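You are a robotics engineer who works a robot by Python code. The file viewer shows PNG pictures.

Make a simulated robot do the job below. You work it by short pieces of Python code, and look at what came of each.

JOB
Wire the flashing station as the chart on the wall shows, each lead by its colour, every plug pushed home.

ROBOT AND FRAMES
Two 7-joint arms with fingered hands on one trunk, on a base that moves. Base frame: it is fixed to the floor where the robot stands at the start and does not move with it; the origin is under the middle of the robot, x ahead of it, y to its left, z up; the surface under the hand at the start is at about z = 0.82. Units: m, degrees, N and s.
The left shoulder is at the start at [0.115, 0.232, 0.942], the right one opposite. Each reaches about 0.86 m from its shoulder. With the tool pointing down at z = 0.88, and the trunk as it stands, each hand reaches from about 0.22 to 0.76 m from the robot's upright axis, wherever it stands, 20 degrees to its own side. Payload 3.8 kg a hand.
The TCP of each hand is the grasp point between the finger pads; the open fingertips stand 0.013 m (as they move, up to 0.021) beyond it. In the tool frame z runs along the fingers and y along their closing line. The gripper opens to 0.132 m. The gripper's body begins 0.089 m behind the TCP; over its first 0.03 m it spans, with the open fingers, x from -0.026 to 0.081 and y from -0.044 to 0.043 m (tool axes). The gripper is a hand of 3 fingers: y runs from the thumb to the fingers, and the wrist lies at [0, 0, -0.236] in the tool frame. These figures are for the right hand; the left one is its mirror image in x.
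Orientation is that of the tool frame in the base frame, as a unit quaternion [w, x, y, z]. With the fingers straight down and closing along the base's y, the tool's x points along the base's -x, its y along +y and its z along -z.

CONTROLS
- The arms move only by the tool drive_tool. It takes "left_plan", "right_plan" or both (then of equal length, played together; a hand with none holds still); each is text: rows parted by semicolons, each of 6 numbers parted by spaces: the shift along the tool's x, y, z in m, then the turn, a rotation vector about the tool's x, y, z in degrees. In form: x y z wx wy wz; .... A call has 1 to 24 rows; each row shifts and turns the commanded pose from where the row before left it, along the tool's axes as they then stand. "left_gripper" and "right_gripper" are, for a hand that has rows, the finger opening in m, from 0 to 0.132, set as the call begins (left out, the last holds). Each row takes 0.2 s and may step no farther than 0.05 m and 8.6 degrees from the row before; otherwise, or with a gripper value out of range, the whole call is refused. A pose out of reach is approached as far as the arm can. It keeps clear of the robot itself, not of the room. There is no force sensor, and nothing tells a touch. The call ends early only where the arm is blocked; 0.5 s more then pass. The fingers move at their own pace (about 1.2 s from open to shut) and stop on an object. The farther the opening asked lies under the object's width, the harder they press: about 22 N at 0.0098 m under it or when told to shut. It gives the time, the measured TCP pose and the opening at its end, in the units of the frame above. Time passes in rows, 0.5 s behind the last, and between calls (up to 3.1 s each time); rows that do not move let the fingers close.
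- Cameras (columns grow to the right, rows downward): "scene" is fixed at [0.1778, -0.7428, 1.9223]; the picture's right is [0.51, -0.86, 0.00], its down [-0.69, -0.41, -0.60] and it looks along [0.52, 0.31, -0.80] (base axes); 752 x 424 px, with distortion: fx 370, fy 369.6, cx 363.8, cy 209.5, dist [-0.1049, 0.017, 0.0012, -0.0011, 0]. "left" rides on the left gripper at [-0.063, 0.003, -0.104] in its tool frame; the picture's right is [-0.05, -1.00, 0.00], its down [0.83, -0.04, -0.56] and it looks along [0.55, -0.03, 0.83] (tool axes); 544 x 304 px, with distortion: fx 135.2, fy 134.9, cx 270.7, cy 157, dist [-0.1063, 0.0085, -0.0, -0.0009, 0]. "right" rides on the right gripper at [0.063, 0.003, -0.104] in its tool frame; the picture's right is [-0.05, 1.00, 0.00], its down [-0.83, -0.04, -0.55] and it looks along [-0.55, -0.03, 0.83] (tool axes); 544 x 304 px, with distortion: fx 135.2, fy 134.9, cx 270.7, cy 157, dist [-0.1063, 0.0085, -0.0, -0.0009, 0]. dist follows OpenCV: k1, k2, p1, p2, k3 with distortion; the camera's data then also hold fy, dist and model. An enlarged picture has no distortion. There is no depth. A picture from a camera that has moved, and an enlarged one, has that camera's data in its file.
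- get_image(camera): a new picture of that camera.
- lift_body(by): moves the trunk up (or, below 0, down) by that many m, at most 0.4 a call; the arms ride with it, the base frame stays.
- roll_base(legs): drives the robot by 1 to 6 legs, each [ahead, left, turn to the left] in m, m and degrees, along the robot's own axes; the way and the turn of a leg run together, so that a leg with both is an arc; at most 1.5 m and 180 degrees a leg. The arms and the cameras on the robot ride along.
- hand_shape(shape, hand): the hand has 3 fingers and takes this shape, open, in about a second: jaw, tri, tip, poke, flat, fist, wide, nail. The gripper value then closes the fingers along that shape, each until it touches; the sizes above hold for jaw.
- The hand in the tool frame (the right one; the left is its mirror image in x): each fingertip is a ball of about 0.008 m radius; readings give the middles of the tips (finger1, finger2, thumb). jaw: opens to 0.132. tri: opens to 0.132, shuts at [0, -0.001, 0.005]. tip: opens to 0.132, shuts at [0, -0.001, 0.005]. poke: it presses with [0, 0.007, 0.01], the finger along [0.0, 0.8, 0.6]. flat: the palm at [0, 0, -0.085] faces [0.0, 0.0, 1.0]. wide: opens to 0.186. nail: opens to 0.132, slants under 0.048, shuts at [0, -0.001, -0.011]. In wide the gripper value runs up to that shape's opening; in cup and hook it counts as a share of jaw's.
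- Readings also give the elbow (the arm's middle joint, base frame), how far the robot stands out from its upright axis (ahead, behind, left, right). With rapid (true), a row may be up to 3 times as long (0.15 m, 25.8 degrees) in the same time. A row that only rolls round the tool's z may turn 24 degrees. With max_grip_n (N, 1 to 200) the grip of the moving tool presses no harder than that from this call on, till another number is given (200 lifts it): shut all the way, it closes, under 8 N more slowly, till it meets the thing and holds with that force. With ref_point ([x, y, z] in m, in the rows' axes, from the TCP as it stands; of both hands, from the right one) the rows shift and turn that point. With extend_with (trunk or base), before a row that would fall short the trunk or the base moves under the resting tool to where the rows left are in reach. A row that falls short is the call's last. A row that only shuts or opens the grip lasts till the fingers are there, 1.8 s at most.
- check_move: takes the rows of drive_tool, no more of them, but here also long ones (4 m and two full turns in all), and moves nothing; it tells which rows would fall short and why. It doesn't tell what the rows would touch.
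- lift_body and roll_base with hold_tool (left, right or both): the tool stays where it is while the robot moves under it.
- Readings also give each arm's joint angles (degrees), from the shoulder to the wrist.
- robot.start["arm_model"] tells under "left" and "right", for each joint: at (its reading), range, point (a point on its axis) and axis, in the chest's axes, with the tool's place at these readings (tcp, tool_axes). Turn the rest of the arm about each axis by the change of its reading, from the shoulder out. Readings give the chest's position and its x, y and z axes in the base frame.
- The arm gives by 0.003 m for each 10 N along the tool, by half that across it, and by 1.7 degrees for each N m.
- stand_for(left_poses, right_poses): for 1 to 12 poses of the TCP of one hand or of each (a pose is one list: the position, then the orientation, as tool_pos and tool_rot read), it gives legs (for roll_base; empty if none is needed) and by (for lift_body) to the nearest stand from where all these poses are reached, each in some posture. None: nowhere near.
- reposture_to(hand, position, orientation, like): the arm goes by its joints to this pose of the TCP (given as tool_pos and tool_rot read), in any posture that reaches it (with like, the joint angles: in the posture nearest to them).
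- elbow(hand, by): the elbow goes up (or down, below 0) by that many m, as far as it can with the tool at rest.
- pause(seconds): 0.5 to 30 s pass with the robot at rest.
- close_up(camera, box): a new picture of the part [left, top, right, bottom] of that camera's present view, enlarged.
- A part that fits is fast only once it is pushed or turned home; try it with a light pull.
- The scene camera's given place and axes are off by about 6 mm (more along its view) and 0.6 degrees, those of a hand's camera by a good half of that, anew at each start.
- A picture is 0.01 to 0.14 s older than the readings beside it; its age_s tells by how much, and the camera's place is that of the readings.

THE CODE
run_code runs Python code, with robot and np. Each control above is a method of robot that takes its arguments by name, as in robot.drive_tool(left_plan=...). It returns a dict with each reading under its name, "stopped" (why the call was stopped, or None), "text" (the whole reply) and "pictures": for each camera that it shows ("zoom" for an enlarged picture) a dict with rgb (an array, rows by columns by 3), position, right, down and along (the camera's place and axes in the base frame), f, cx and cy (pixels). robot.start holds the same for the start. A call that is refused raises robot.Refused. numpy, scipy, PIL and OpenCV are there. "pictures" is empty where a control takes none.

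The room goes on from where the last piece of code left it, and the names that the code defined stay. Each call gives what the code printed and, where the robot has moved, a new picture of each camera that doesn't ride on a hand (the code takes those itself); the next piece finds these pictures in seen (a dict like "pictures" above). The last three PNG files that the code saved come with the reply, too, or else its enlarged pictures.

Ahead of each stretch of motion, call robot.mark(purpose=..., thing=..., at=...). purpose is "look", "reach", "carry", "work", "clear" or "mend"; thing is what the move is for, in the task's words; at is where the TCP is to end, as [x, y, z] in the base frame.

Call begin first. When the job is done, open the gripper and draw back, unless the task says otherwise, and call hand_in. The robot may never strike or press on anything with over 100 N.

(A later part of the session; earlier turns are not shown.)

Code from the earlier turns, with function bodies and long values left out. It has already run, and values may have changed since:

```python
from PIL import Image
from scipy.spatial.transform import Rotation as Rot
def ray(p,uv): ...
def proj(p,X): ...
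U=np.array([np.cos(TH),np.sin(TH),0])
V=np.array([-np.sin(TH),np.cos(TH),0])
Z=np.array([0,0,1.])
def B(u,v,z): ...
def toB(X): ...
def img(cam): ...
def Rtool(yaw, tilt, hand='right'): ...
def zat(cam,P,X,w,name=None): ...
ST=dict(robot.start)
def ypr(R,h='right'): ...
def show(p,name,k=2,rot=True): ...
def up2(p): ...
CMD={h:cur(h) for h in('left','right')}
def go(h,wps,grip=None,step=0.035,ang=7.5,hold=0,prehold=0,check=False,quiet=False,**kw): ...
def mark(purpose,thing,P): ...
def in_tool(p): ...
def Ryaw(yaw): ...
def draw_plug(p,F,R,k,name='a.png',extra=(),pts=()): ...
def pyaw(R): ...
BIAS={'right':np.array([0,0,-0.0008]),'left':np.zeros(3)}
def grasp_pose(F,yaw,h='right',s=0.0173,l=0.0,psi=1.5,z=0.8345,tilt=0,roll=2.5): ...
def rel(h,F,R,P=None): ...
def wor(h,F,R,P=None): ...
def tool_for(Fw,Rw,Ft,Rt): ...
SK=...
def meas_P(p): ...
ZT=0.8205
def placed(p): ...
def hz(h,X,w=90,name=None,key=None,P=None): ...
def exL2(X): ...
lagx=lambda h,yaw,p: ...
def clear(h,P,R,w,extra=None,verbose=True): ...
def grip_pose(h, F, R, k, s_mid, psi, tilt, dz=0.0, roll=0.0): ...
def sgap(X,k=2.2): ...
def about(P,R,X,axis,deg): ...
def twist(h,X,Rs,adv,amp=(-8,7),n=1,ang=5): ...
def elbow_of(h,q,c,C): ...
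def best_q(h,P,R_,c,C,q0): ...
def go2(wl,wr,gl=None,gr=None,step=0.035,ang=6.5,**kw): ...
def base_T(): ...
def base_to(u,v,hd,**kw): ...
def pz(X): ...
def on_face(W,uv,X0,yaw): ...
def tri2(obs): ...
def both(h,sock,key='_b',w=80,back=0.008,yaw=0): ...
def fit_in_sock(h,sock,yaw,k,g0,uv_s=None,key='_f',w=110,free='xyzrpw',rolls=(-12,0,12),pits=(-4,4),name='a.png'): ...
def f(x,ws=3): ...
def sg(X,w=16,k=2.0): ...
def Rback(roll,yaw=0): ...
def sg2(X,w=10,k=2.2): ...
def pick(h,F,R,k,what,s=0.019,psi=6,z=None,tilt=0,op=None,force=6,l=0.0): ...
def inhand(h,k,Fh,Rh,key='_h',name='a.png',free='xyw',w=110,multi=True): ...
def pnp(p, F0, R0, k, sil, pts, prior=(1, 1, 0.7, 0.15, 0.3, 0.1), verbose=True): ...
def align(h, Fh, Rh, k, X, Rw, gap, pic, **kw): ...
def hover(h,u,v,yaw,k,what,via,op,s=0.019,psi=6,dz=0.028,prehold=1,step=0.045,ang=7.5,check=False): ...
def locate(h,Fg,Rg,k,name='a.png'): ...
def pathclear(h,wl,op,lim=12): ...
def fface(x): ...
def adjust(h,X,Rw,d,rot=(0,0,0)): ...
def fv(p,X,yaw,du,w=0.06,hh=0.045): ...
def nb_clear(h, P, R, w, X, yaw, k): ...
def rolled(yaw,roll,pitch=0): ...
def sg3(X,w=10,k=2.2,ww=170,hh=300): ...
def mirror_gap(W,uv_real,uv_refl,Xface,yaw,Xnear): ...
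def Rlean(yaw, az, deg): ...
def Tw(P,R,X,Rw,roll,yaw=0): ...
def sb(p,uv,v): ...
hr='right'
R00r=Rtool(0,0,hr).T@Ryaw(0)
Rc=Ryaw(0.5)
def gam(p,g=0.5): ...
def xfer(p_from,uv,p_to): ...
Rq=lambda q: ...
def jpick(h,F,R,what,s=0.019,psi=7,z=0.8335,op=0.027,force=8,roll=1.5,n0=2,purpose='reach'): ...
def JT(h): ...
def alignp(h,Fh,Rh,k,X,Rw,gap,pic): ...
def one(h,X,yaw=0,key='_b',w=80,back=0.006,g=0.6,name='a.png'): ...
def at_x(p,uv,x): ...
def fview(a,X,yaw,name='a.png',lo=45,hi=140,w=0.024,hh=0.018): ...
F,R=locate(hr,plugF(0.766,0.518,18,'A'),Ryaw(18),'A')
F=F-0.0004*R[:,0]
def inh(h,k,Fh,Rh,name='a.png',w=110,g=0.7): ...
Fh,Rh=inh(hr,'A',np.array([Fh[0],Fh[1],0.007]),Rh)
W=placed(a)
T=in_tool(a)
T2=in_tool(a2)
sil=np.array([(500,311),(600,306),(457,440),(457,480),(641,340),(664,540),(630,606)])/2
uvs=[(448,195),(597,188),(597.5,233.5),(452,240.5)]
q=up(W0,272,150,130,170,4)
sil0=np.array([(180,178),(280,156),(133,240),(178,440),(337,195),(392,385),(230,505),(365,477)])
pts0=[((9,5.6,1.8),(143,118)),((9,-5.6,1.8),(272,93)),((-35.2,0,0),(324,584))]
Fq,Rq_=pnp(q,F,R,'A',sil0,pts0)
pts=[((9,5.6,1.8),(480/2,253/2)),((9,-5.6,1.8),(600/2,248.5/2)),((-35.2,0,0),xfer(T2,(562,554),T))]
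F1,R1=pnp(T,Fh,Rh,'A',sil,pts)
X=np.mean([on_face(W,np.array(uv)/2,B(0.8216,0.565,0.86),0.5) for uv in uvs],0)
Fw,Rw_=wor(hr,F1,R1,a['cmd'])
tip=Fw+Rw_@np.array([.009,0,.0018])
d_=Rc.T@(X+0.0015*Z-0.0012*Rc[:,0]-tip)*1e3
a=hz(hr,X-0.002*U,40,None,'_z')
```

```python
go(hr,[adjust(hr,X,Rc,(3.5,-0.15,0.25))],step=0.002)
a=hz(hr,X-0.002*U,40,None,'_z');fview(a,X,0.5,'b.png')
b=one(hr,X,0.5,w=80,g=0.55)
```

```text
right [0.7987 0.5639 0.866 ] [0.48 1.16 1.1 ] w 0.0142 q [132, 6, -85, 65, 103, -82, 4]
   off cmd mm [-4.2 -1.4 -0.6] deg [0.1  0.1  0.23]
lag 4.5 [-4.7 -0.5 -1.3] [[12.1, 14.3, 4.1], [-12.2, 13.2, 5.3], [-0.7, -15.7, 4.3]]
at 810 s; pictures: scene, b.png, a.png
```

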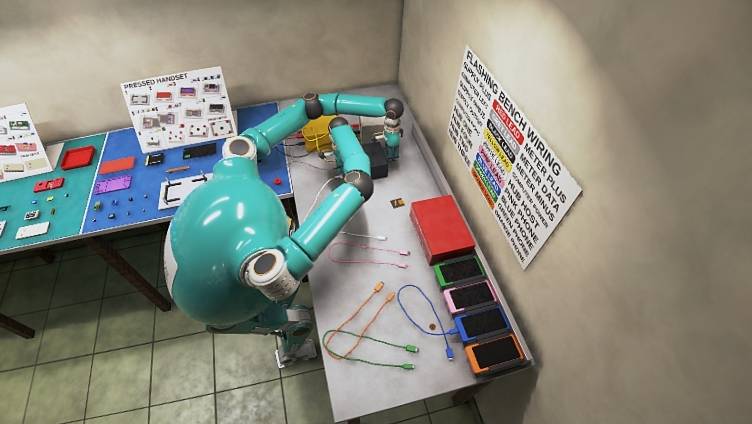

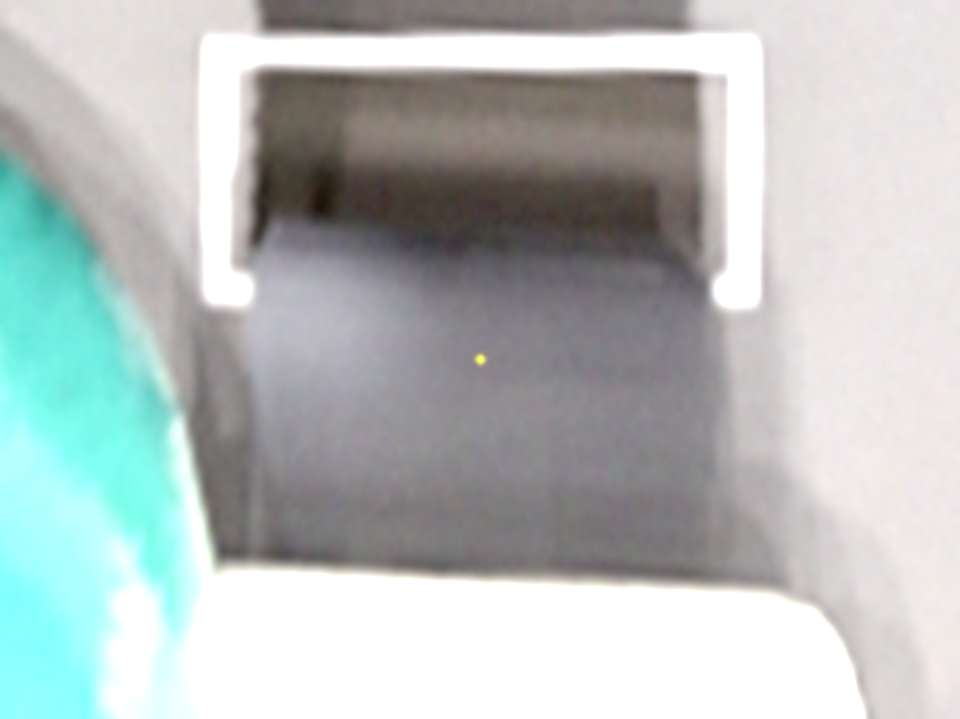

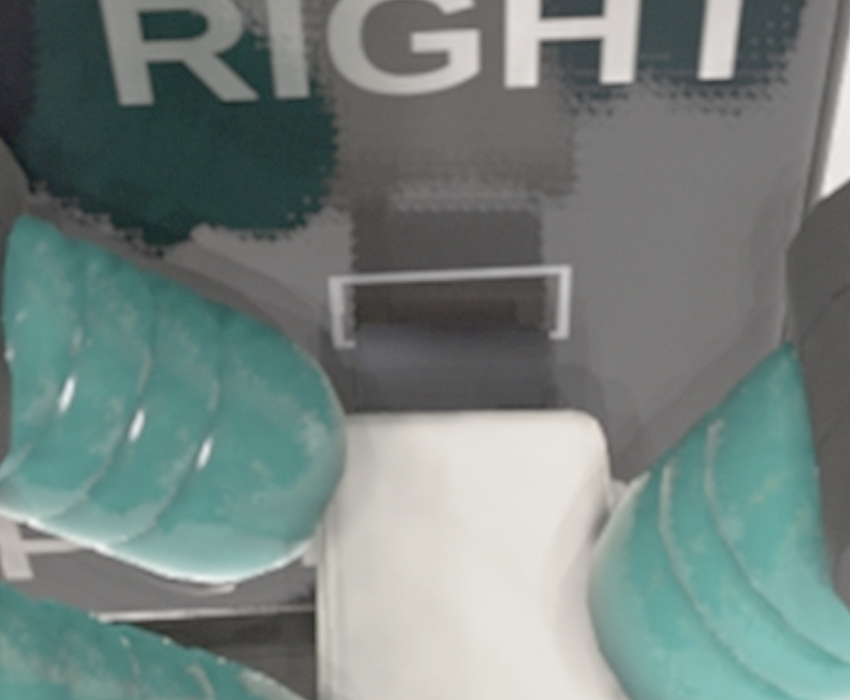

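```python
a=hz(hr,X-0.005*U+0.028*V+0.018*Z,110,None,'_t');show(gam(a,0.55),'a.png',rot=False)
zz=zat('scene',img('scene'),B(0.82,0.57,0.87),40,'b.png')
```

```text
at 814 s; pictures: a.png, b.png
```

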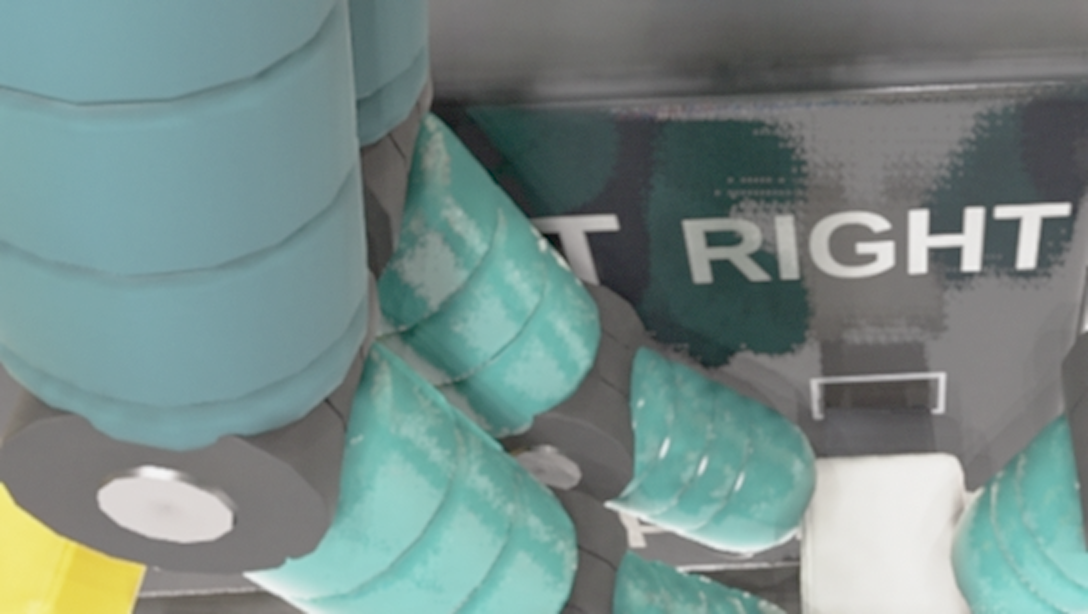

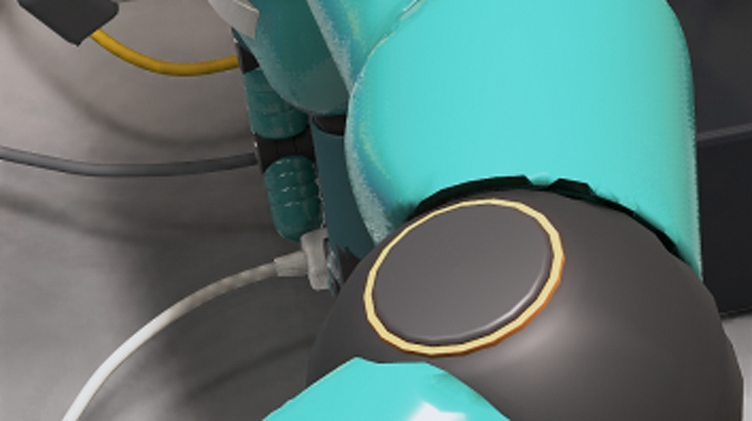

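```python
P0,R0=CMD[hr];Pd=B(0.764,0.522,0.8375);Rd=Rtool(30,0,hr)
mark('mend','white lead, big plug (shift the grip back)',Pd)
go(hr,[(P0-0.012*U,R0),(B(0.775,0.545,0.858),Rtool(14,0,hr)),(Pd+0.006*Z,Rd),(Pd,Rd)],step=0.02)
go(hr,[],grip=0.029,hold=1,quiet=True)
Fg,Rg=wor(hr,F1,R1);Fg[2]=ZT+0.0045
F,R=locate(hr,Fg,Ryaw(pyaw(Rg)),'A')
```

```text
right [0.7636 0.5193 0.8363] [29.99  0.34  0.05] w 0.0121 q [127, 12, -86, 83, 99, -79, -15]
   off cmd mm [-0.4 -2.7 -1.2] deg [ 0.21 -0.27 -0.01]
score 4.98 fit {'x': np.float64(0.02), 'y': np.float64(-0.01), 'w': np.float64(-0.01)} n 80 rms 0.77
[0.7764 0.5301 0.825 ] 32.2
at 820 s; pictures: scene, a.png
```

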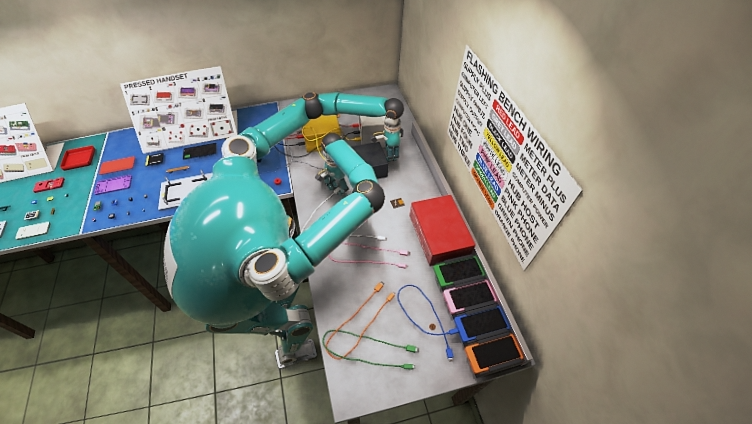

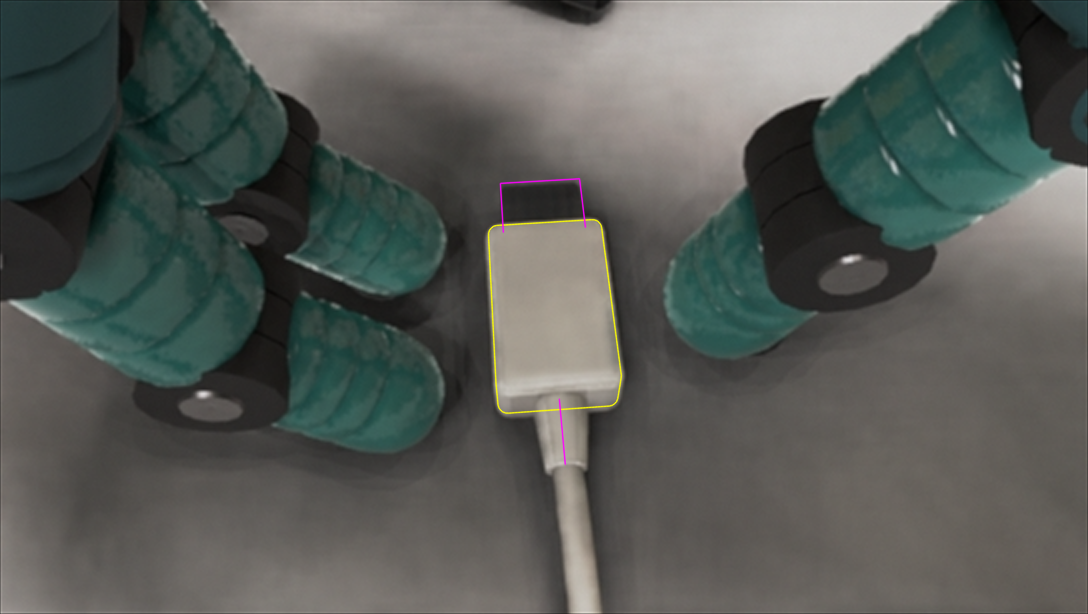

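```python
Pg,Rg=grasp_pose(F,pyaw(R),hr,s=0.0208,psi=8,z=0.834,roll=1.0,tilt=0);Pg=Pg+0.0005*V
mark('reach','white lead, big plug',Pg)
go(hr,[(Pg+0.004*Z,Rg),(Pg,Rg)],step=0.02,ang=8.4)
go(hr,[],grip=0.0,hold=1,max_grip_n=7);print(np.round(np.array(ST[hr+'_fingertips'])*1e3,1).tolist())
P0,R0=CMD[hr];Fh,Rh=rel(hr,F-0.0015*R[:,0],R)
mark('carry','white lead, big plug to COMPUTER RIGHT',SK['cR']-0.035*U+0.008*Z)
go(hr,[(P0+0.016*Z,R0)],step=0.008)
Fh,Rh=inh(hr,'A',np.array([Fh[0],Fh[1],0.0068]),Rh)
```

```text
right [0.7578 0.5165 0.8343] [40.34  0.3   1.05] w 0.0289 q [126, 13, -85, 85, 98, -79, -24]
   off cmd mm [-1.  -3.1  0.3] deg [ 0.14 -0.08  0.17]
right [0.7579 0.5167 0.8346] [40.46  0.31  0.7 ] w 0.0185 q [126, 13, -85, 85, 98, -79, -24]
   off cmd mm [-0.9 -2.9  0.6] deg [-0.11 -0.32  0.29]
[[12.7, 15.7, 5.2], [-11.7, 16.1, 5.2], [-0.2, -17.9, 3.5]]
right [0.7571 0.5177 0.8482] [40.34  0.31  0.82] w 0.0089 q [127, 14, -83, 85, 99, -80, -24]
   off cmd mm [-1.7 -1.8 -1.8] deg [-0.02 -0.24  0.17]
score 2.93 fit {'x': np.float64(-0.13), 'y': np.float64(0.05), 'w': np.float64(0.58)} n 26 rms 0.79
in hand [-18.9  -2.9   6.8] rpw [-1.   0.1  0.5] [[12.4, 6.6, 4.1], [-12.1, 10.0, 4.5], [0.4, -10.7, 1.6]]
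at 825 s; pictures: scene, a.png
```

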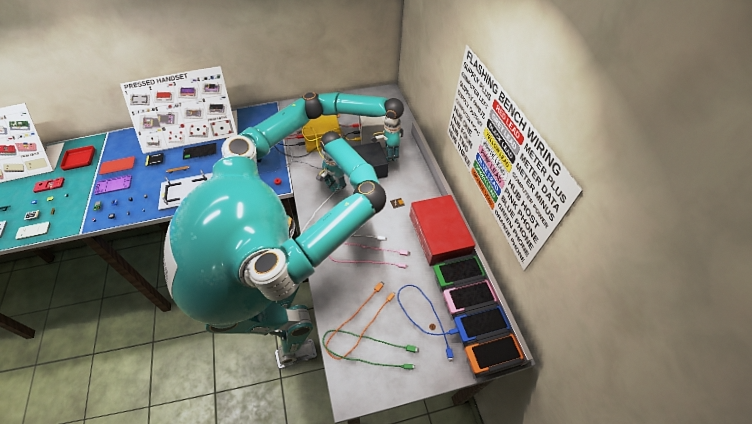

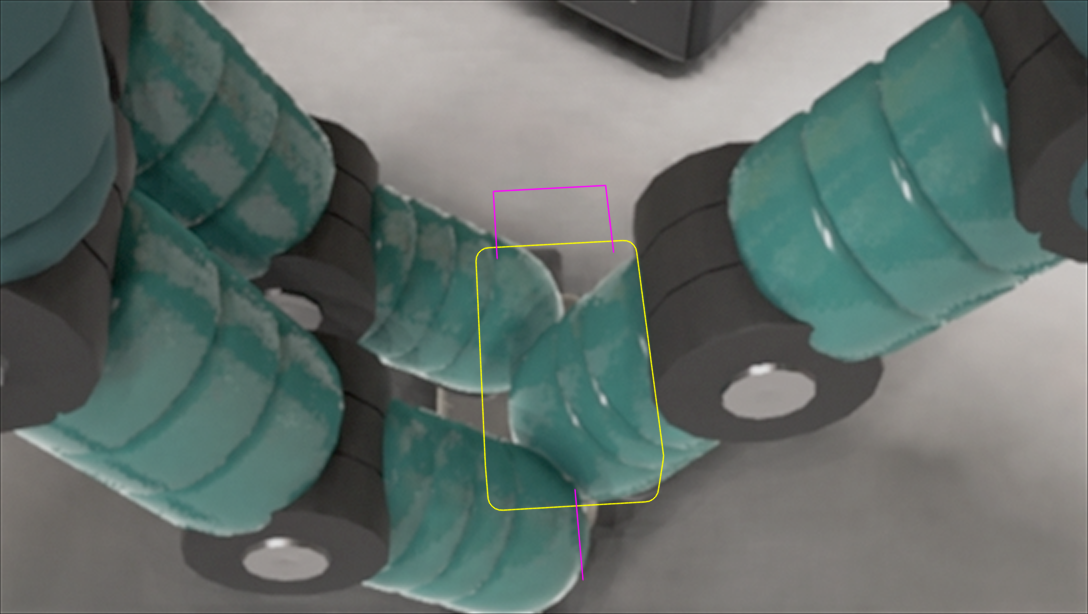

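```python
mark('mend','white lead, big plug (missed grip)',CMD[hr][0])
go(hr,[],grip=0.028,hold=1,quiet=True,max_grip_n=9)
F,R=locate(hr,F,R,'A')
```

```text
score 4.97 fit {'x': np.float64(0.01), 'y': np.float64(0.07), 'w': np.float64(0.28)} n 80 rms 0.73
[0.7768 0.5369 0.825 ] 38.9
at 828 s; pictures: scene, a.png
```

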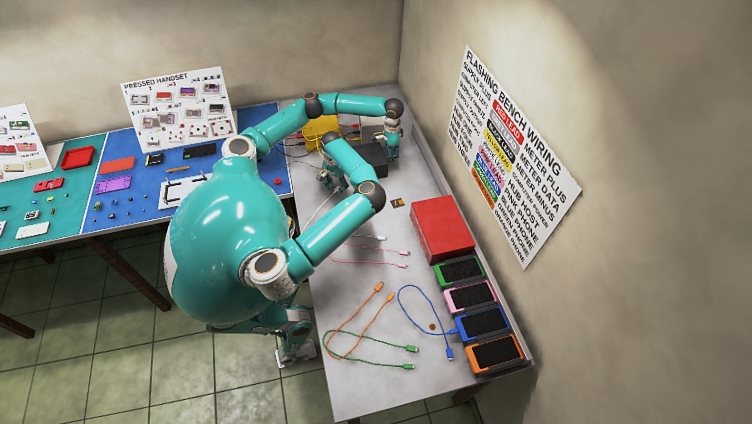

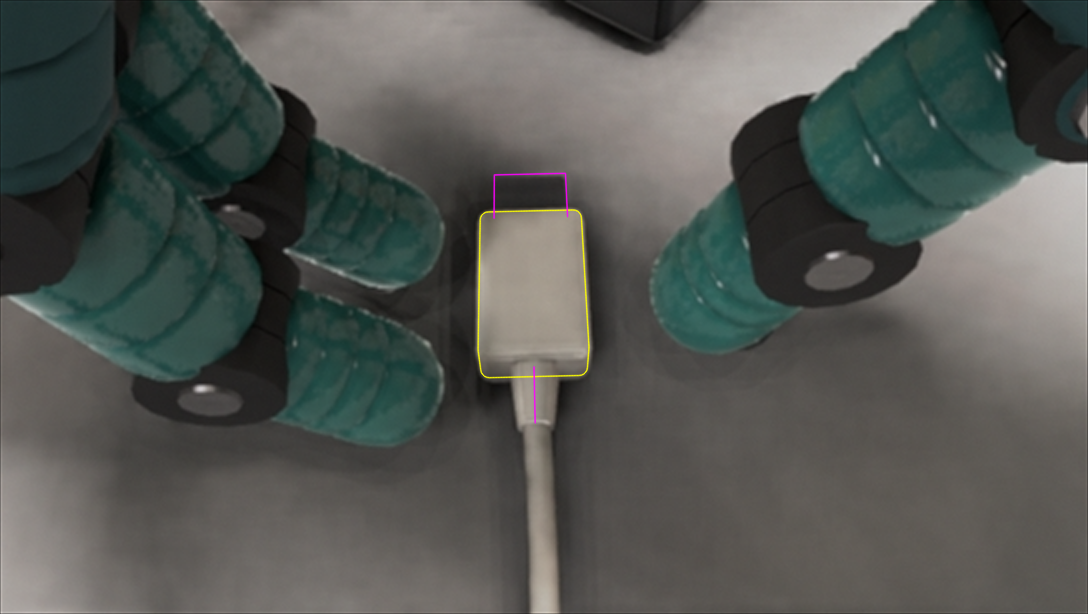

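```python
Pg,Rg=grasp_pose(F,pyaw(R),hr,s=0.0205,psi=7,z=0.8337,roll=1.2,tilt=0);Pg=Pg+0.0005*V
mark('reach','white lead, big plug',Pg)
go(hr,[(Pg+0.006*Z,Rg),(Pg,Rg)],step=0.02,ang=8.4)
go(hr,[],grip=0.0,hold=1,max_grip_n=8.5);print(np.round(np.array(ST[hr+'_fingertips'])*1e3,1).tolist())
if ST[hr+'_gripper_width']<0.0148:
    P0,R0=CMD[hr];Fh,Rh=rel(hr,F-0.0015*R[:,0],R)
    mark('carry','white lead, big plug to COMPUTER RIGHT',SK['cR']-0.035*U+0.008*Z)
    go(hr,[(P0+0.016*Z,R0)],step=0.008,prehold=1)
    Fh,Rh=inh(hr,'A',np.array([Fh[0],-0.004,0.0068]),Rh)
```

```text
right [0.76   0.523  0.8343] [46.19  0.35  0.8 ] w 0.0279 q [126, 12, -85, 83, 98, -79, -31]
   off cmd mm [-0.9 -1.6  0.6] deg [-0.13 -0.42  0.27]
right [0.7608 0.5209 0.8351] [46.19  0.46  0.68] w 0.0135 q [126, 12, -85, 83, 98, -79, -31]
   off cmd mm [-0.1 -3.6  1.4] deg [-0.12 -0.58  0.27]
[[11.9, 14.1, 4.4], [-12.1, 14.2, 6.6], [0.7, -18.2, 5.0]]
right [0.761  0.5227 0.8488] [46.08  0.46  0.91] w 0.0103 q [127, 13, -84, 83, 99, -80, -31]
   off cmd mm [ 0.1 -1.8 -0.9] deg [ 0.04 -0.42  0.15]
score 4.58 fit {'x': np.float64(0.01), 'y': np.float64(0.04), 'w': np.float64(0.1)} n 46 rms 0.9
in hand [-18.8  -3.8   6.8] rpw [ -1.2   0.  -10.3] [[11.5, 8.2, 2.9], [-12.1, 13.0, 6.0], [0.4, -15.4, 3.4]]
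at 833 s; pictures: scene, a.png
```

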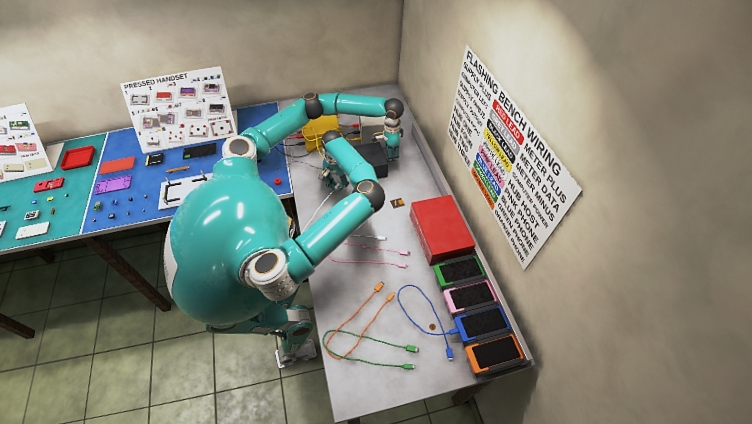

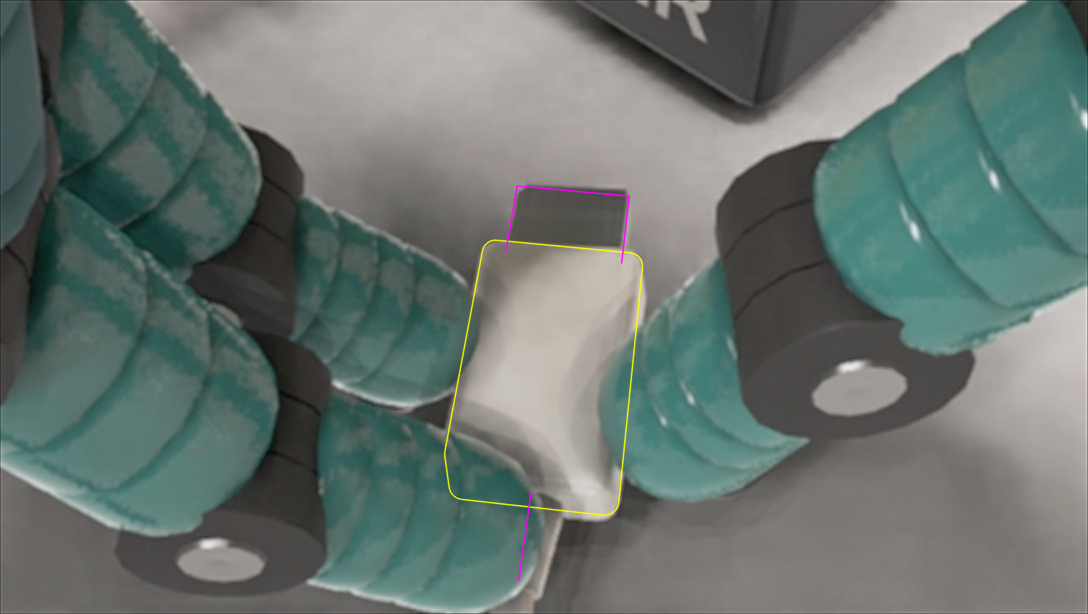

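```python
a=hz(hr,JT(hr)-0.004*U,110,None,'_h2');T2=in_tool(a);show(gam(a,0.8),'a.png',rot=False)
for pt in[(9,5.6,1.8),(9,-5.6,1.8),(-35.2,0,0)]:print(proj(T2,Fh+Rh@np.array(pt)*1e-3)*2)
zz=zat('scene',img('scene'),CMD[hr][0],40,'b.png')
```

```text
[548.4482085  161.74040342]
[653.19208249 171.24558781]
[545.64643921 560.19492566]
at 838 s; pictures: a.png, b.png
```

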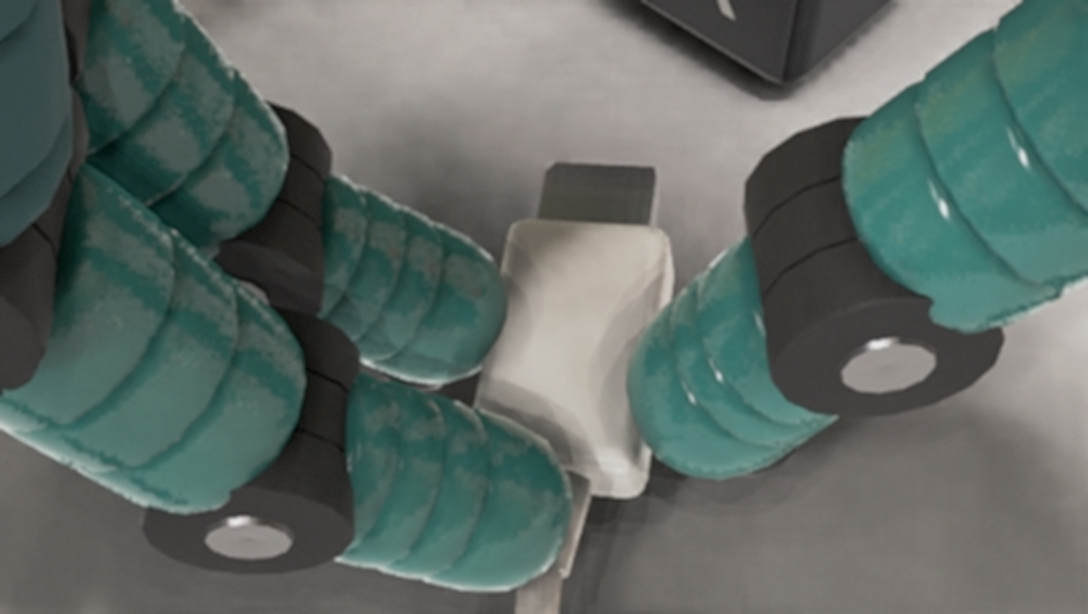

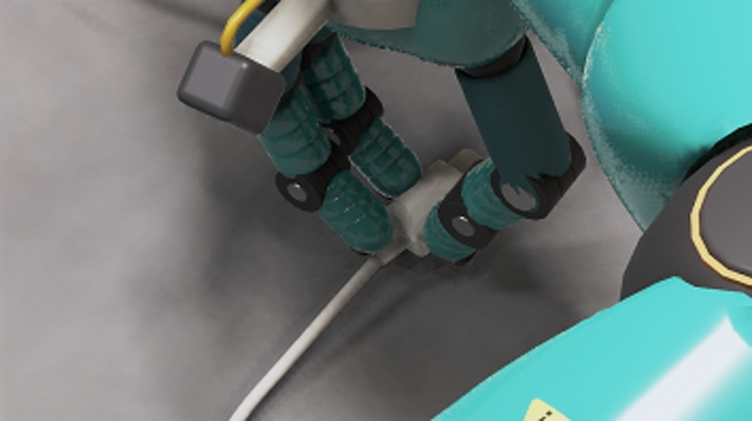

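```python
sil=np.array([(530,220),(640,225),(506,255),(479,395),(674,275),(650,462),(615,497)])/2
pts=[((9,5.6,1.8),(550/2,162/2)),((9,-5.6,1.8),(655/2,166/2)),((-35.2,0,0),(546/2,574/2))]
F1,R1=pnp(T2,Fh,Rh,'A',sil,pts,prior=(1,1,0.7,0.05,0.1,0.05))
print((F1*1e3).round(1),Rot.from_matrix(R00r.T@R1).as_euler('xyz',degrees=True).round(1))
draw_plug(up2(gam(T2,0.8)),F1,R1,'A','a.png')
```

```text
pnp [-0.9 -0.4  1.2 -4.8 -3.6 -0.7] rms 0.76
[-17.9  -4.    5.6] [ -6.   -3.7 -10.7]
at 838 s; pictures: a.png
```

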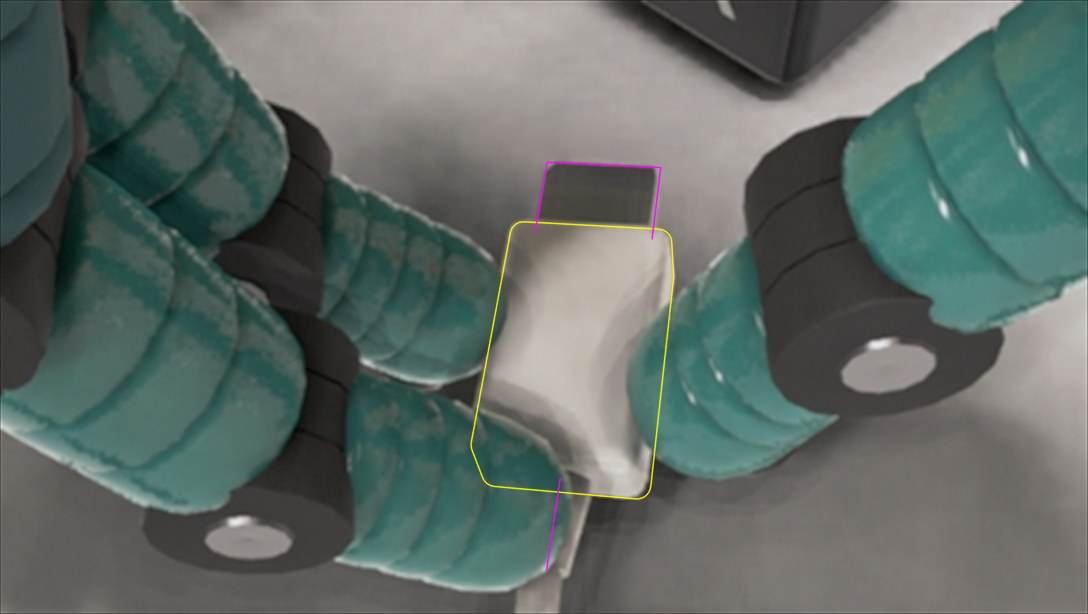

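```python
Fh=F1;Rh=R1@Rot.from_rotvec([0,-1.0,0],degrees=True).as_matrix()
Pt,Rt=tool_for(X-(0.009+0.006)*Rc[:,0],Rc,Fh,Rh);print(toB(Pt),ypr(Rt,hr))
wr=[(B(0.774,0.545,0.864),rolled(26,3,0) if False else Rot.from_rotvec(Z*np.radians(16)).as_matrix()@Rt),(Pt-BIAS[hr]-0.006*U,Rt),(Pt-BIAS[hr],Rt)]
go(hr,wr,step=0.02)
a=hz(hr,JT(hr)+0.002*U,110,None,'_h');W=placed(a);T=in_tool(a)
show(gam(a,0.6),'a.png',rot=False)
print(np.round(np.array(ST[hr+'_fingertips'])*1e3,1).tolist(),toB(meas_P(a)-a['cmd'][0]))
for pt in[(9,5.6,1.8),(9,-5.6,1.8),(-35.2,0,0)]:print(proj(T,F1+R1@np.array(pt)*1e-3)*2)
```

```text
[0.78881963 0.56501415 0.86666035] [11.15356904 -3.56477112  6.79758435]
right [0.7876 0.563  0.8676] [11.25 -3.61  6.94] w 0.0103 q [127, 10, -81, 69, 104, -79, -7]
   off cmd mm [-1.2 -2.   0.1] deg [0.13 0.07 0.1 ]
[[11.5, 8.2, 2.9], [-12.1, 13.0, 6.0], [0.4, -15.4, 3.4]] [-2.29798803e-03 -1.47347817e-03  5.20242745e-05]
[523.21155469 202.32267005]
[628.83282933 207.2703731 ]
[518.32373566 613.72224511]
at 843 s; pictures: scene, a.png
```

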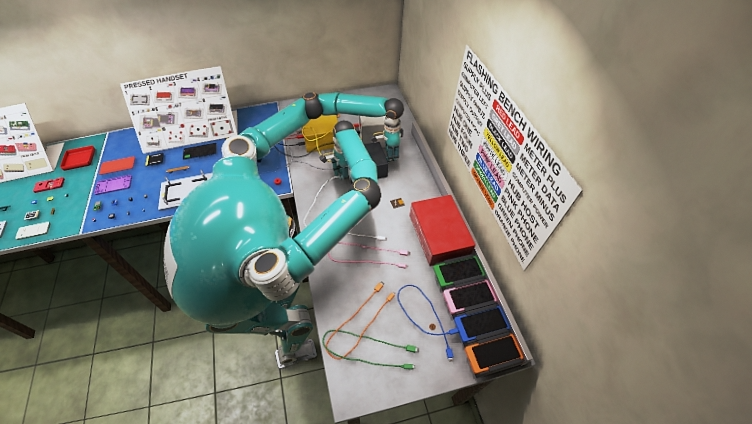

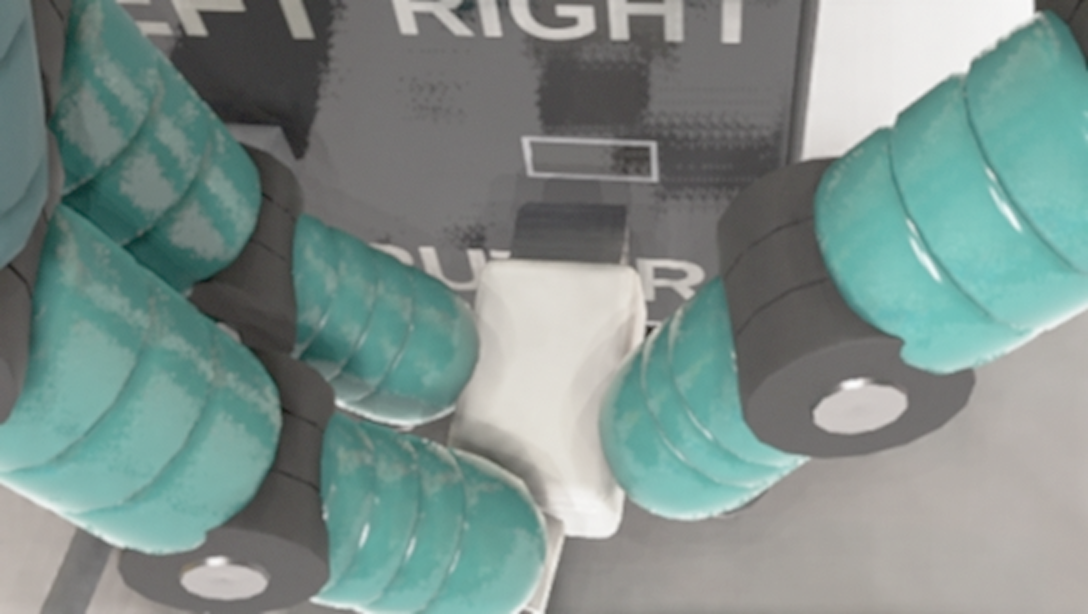

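```python
def sock_from(W,uvs,X0,yaw,wid):
    best=None
    for du in np.arange(-0.008,0.008,0.0001):
        cs=[on_face(W,np.array(uv)/2,X0+du*U,yaw) for uv in uvs];w=(np.linalg.norm(cs[0]-cs[1])+np.linalg.norm(cs[2]-cs[3]))/2*1e3
        if best is None or abs(w-wid)<best[0]:best=(abs(w-wid),np.mean(cs,0))
    return best[1]
uvs=[(522,136.5),(657.5,141.5),(657.5,182),(528,177)]
Xs=sock_from(W,uvs,X,0.5,14.39);print(toB(Xs).round(4))
X0=np.mean([on_face(W,np.array(uv)/2,B(0.8232,0.565,0.86),0.5) for uv in uvs],0);print(toB(X0).round(4))
def tip_from(W,uv,near):
    o,d=ray(W,np.array(uv)/2);return o+d*((near-o)@d)
Fw,Rw_=wor(hr,F1,R1,a['cmd']);tip=tip_from(W,(574,204.5),Fw+Rw_@np.array([.009,0,.0018]));print(toB(tip).round(4))
Xm=(Xs+X0)/2
print((Rc.T@(Xm+0.0016*Z-0.0012*Rc[:,0]-tip)*1e3).round(1))
```

```text
[0.8221 0.5646 0.8606]
[0.8232 0.5649 0.8591]
[0.8156 0.5656 0.8612]
[ 5.8 -0.9  0.2]
at 843 s; pictures: none, as the robot has not moved
```

```python
X=Xm;SK['cR']=X
mark('work','white lead, big plug into COMPUTER RIGHT',X-0.018*U+0.007*Z)
go(hr,[adjust(hr,tip,Rc,(5.6,-0.9,0.0))],step=0.012)
a=hz(hr,X-0.002*U,40,None,'_z');fview(a,X,0.5,'b.png')
b=one(hr,X,0.5,w=80,g=0.55)
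```

```text
right [0.7927 0.5631 0.8673] [11.36 -3.6   6.95] w 0.0102 q [127, 10, -81, 68, 104, -79, -8]
   off cmd mm [-1.7 -1.  -0.2] deg [0.14 0.06 0.21]
lag 2.1 [-2.5 -1.8  0.5] [[11.5, 8.2, 2.9], [-12.1, 13.0, 6.0], [0.4, -15.4, 3.4]]
at 847 s; pictures: scene, b.png, a.png
```

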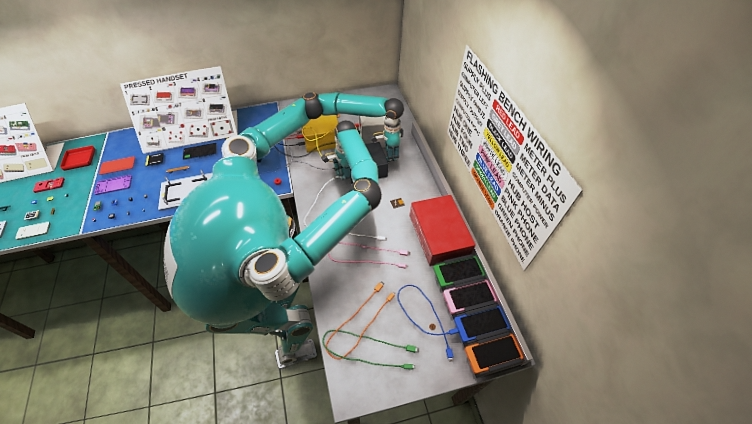

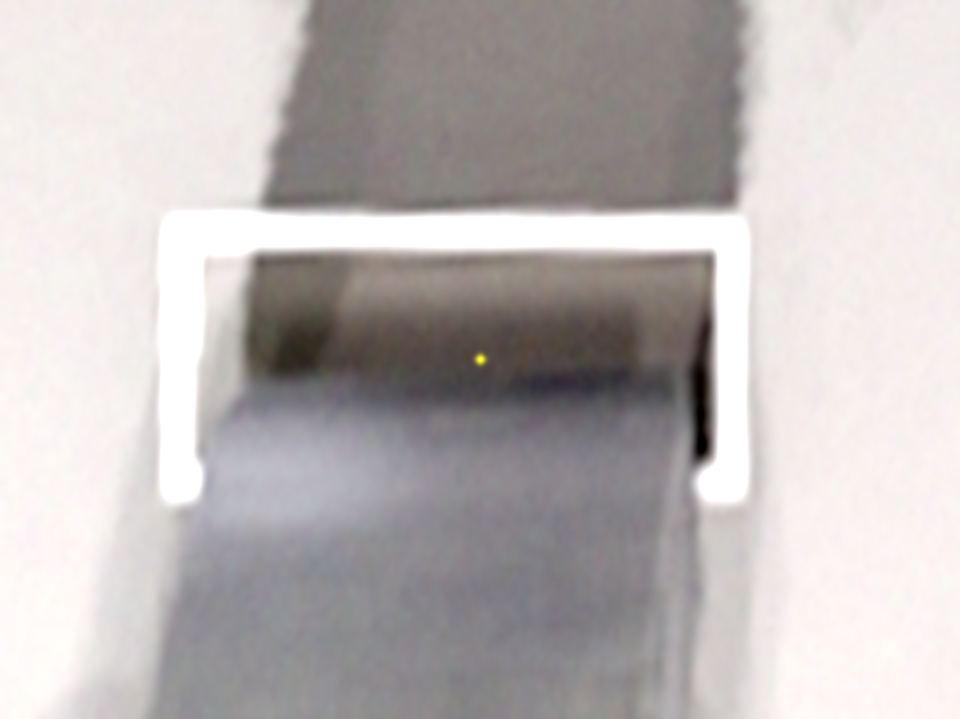

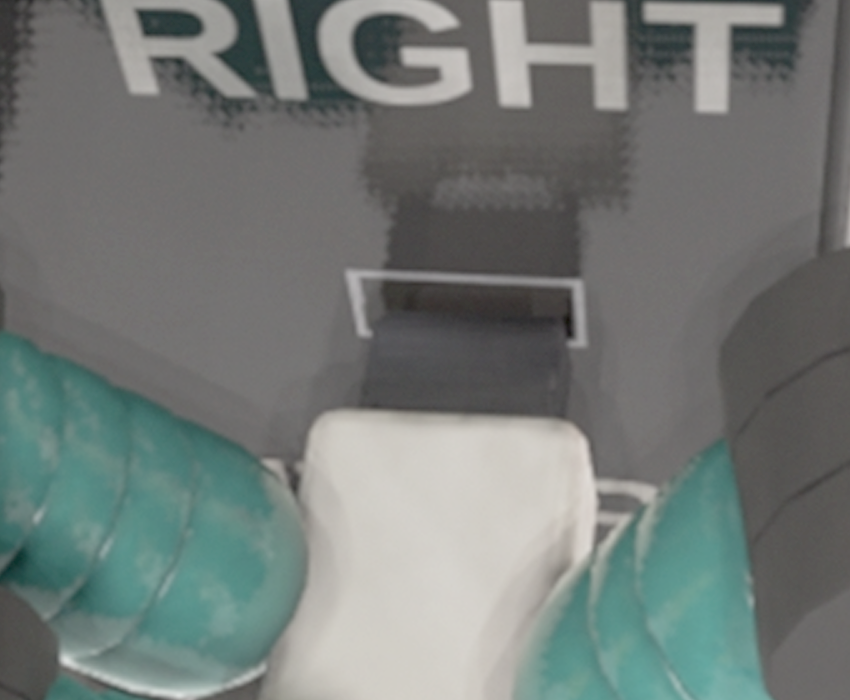

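```python
go(hr,[adjust(hr,X,Rc,(0,0.45,0.55),rot=(1.0,0,0))],step=0.012,quiet=True)
go(hr,[adjust(hr,X,Rc,(2.5,0,0))],step=0.0015)
a=hz(hr,X-0.002*U,40,None,'_z');fview(a,X,0.5,'b.png')
b=one(hr,X,0.5,w=80,g=0.55)
```

```text
right [0.7942 0.5627 0.868 ] [11.35 -3.3   7.88] w 0.0105 q [126, 11, -81, 69, 103, -78, -8]
   off cmd mm [-2.7 -1.8 -0. ] deg [ 0.11 -0.07  0.16]
lag 3.1 [-3.4 -0.2 -1.4] [[11.6, 7.1, 2.8], [-12.1, 13.0, 6.0], [0.5, -14.9, 4.1]]
at 854 s; pictures: scene, b.png, a.png
```

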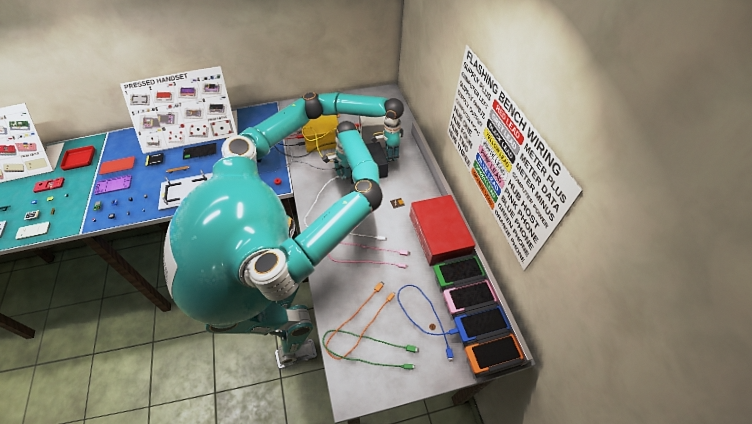

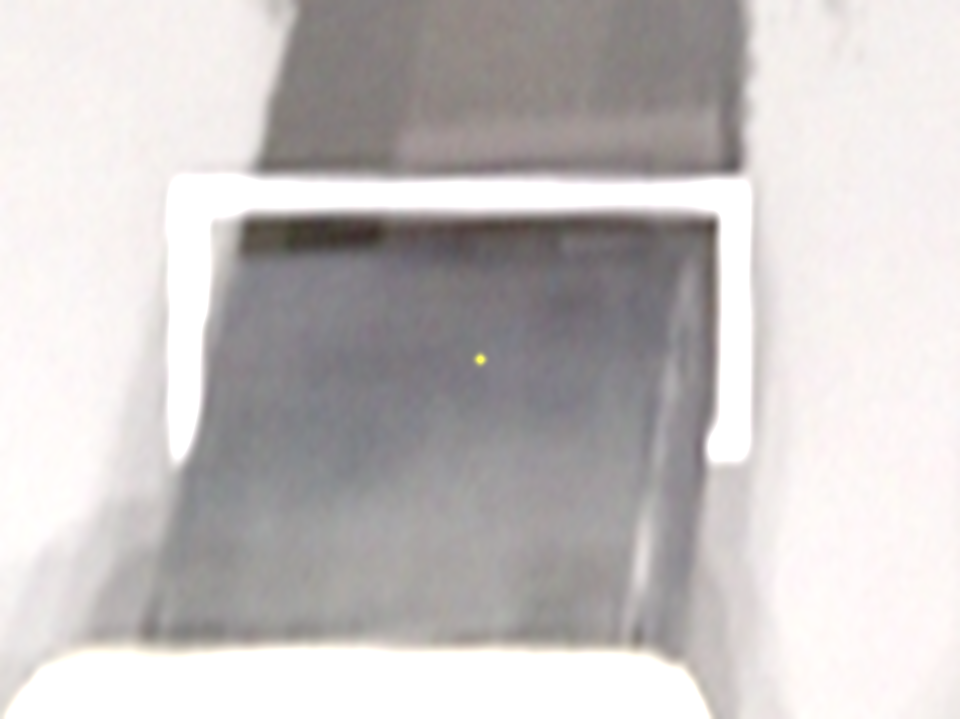

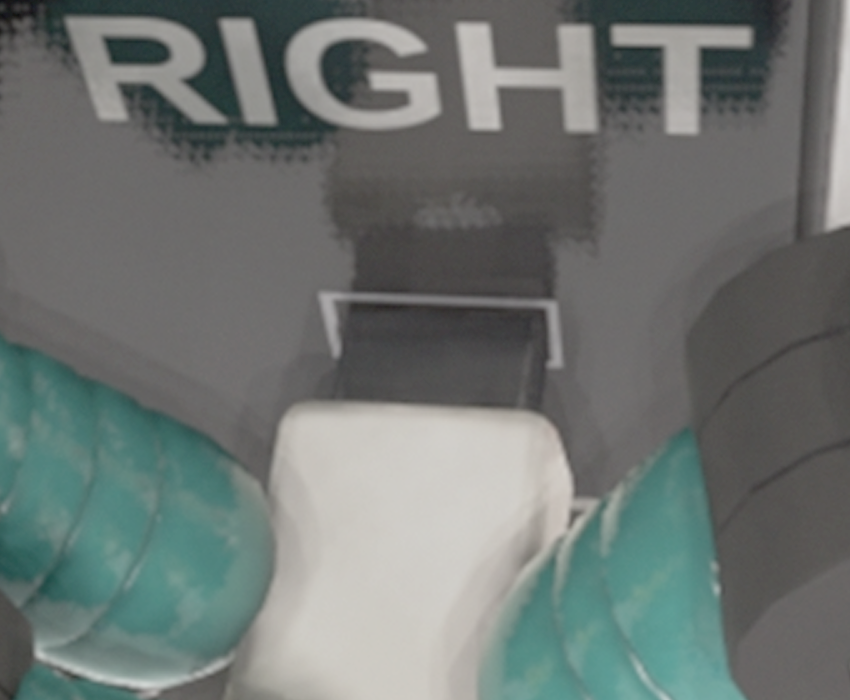

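```python
a=hz(hr,X-0.002*U,70,None,'_z2');Wz=placed(a)
im=fview(a,X,0.5,None,lo=55,hi=190,w=0.036,hh=0.036);Image.fromarray(im).save('a.png')
print('cam',(Rc.T@(Wz['position']-X)*1e3).round(1))
zz=zat('scene',img('scene'),B(0.80,0.57,0.865),30,'b.png')
a2=hz(hr,JT(hr)-0.004*U,110,None,'_h2');show(gam(a2,0.8),'c.png',rot=False)
```

```text
cam [-78.7 -20.  112.4]
at 860 s; pictures: a.png, b.png, c.png
```

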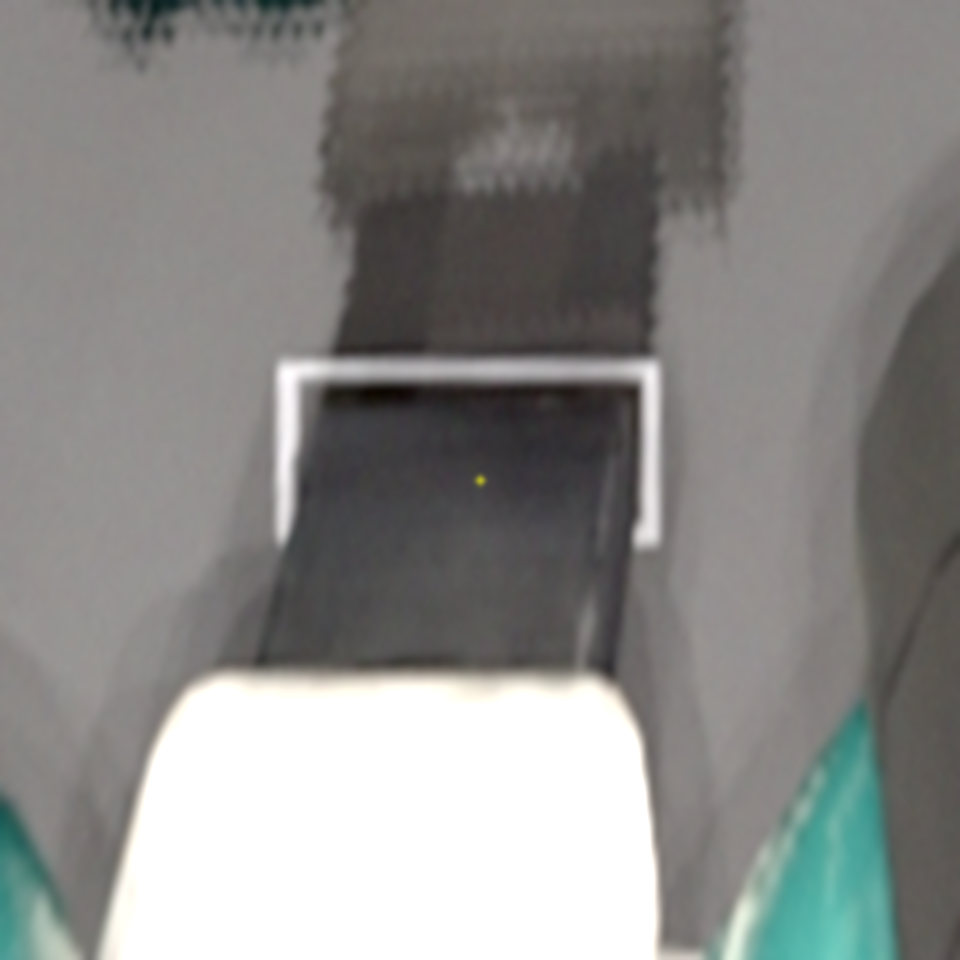

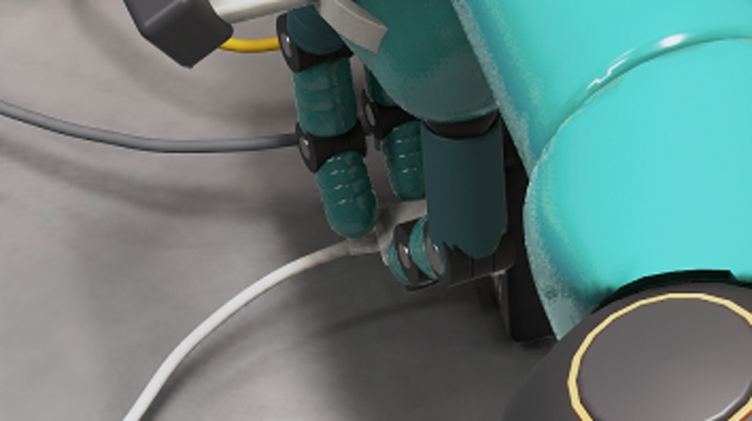

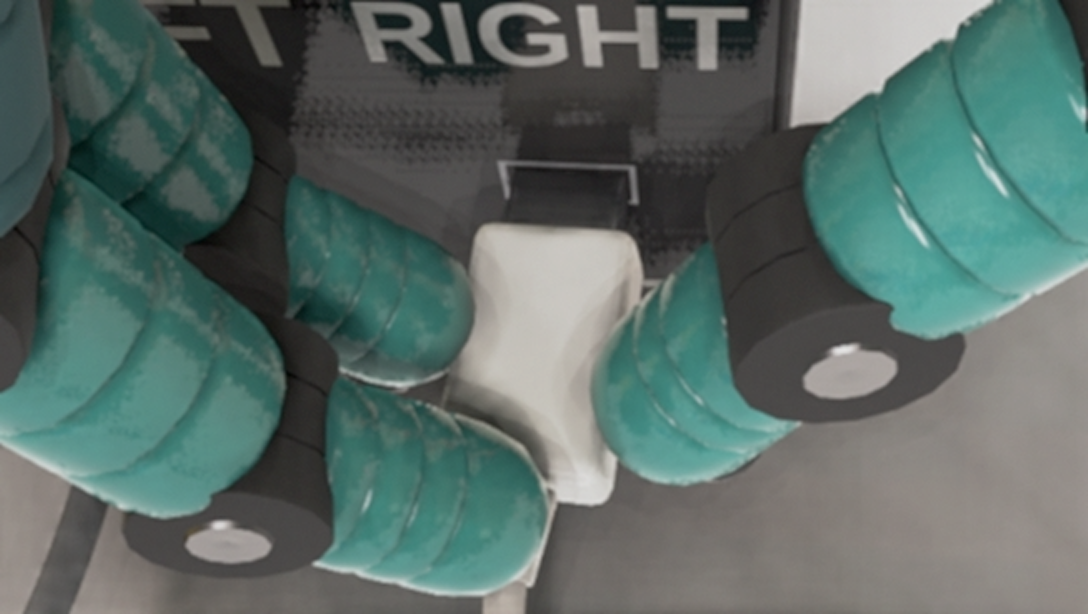

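```python
go(hr,[adjust(hr,X,Rc,(0.6,0.15,0.0),rot=(0,3.5,0))],step=0.012,ang=2,quiet=True)
go(hr,[adjust(hr,X,Rc,(2.2,0,0))],step=0.0012)
b=one(hr,X,0.5,w=80,g=0.55)
```

```text
right [0.7957 0.564  0.8696] [10.89 -6.92  8.46] w 0.0091 q [125, 10, -80, 66, 106, -80, -11]
   off cmd mm [-4.5 -0.7  0. ] deg [0.04 0.03 0.2 ]
lag 4.7 [-4.8 -0.8 -1.5] [[11.6, 7.1, 2.8], [-12.1, 13.0, 6.0], [-0.4, -15.4, 4.4]]
at 865 s; pictures: scene, a.png
```

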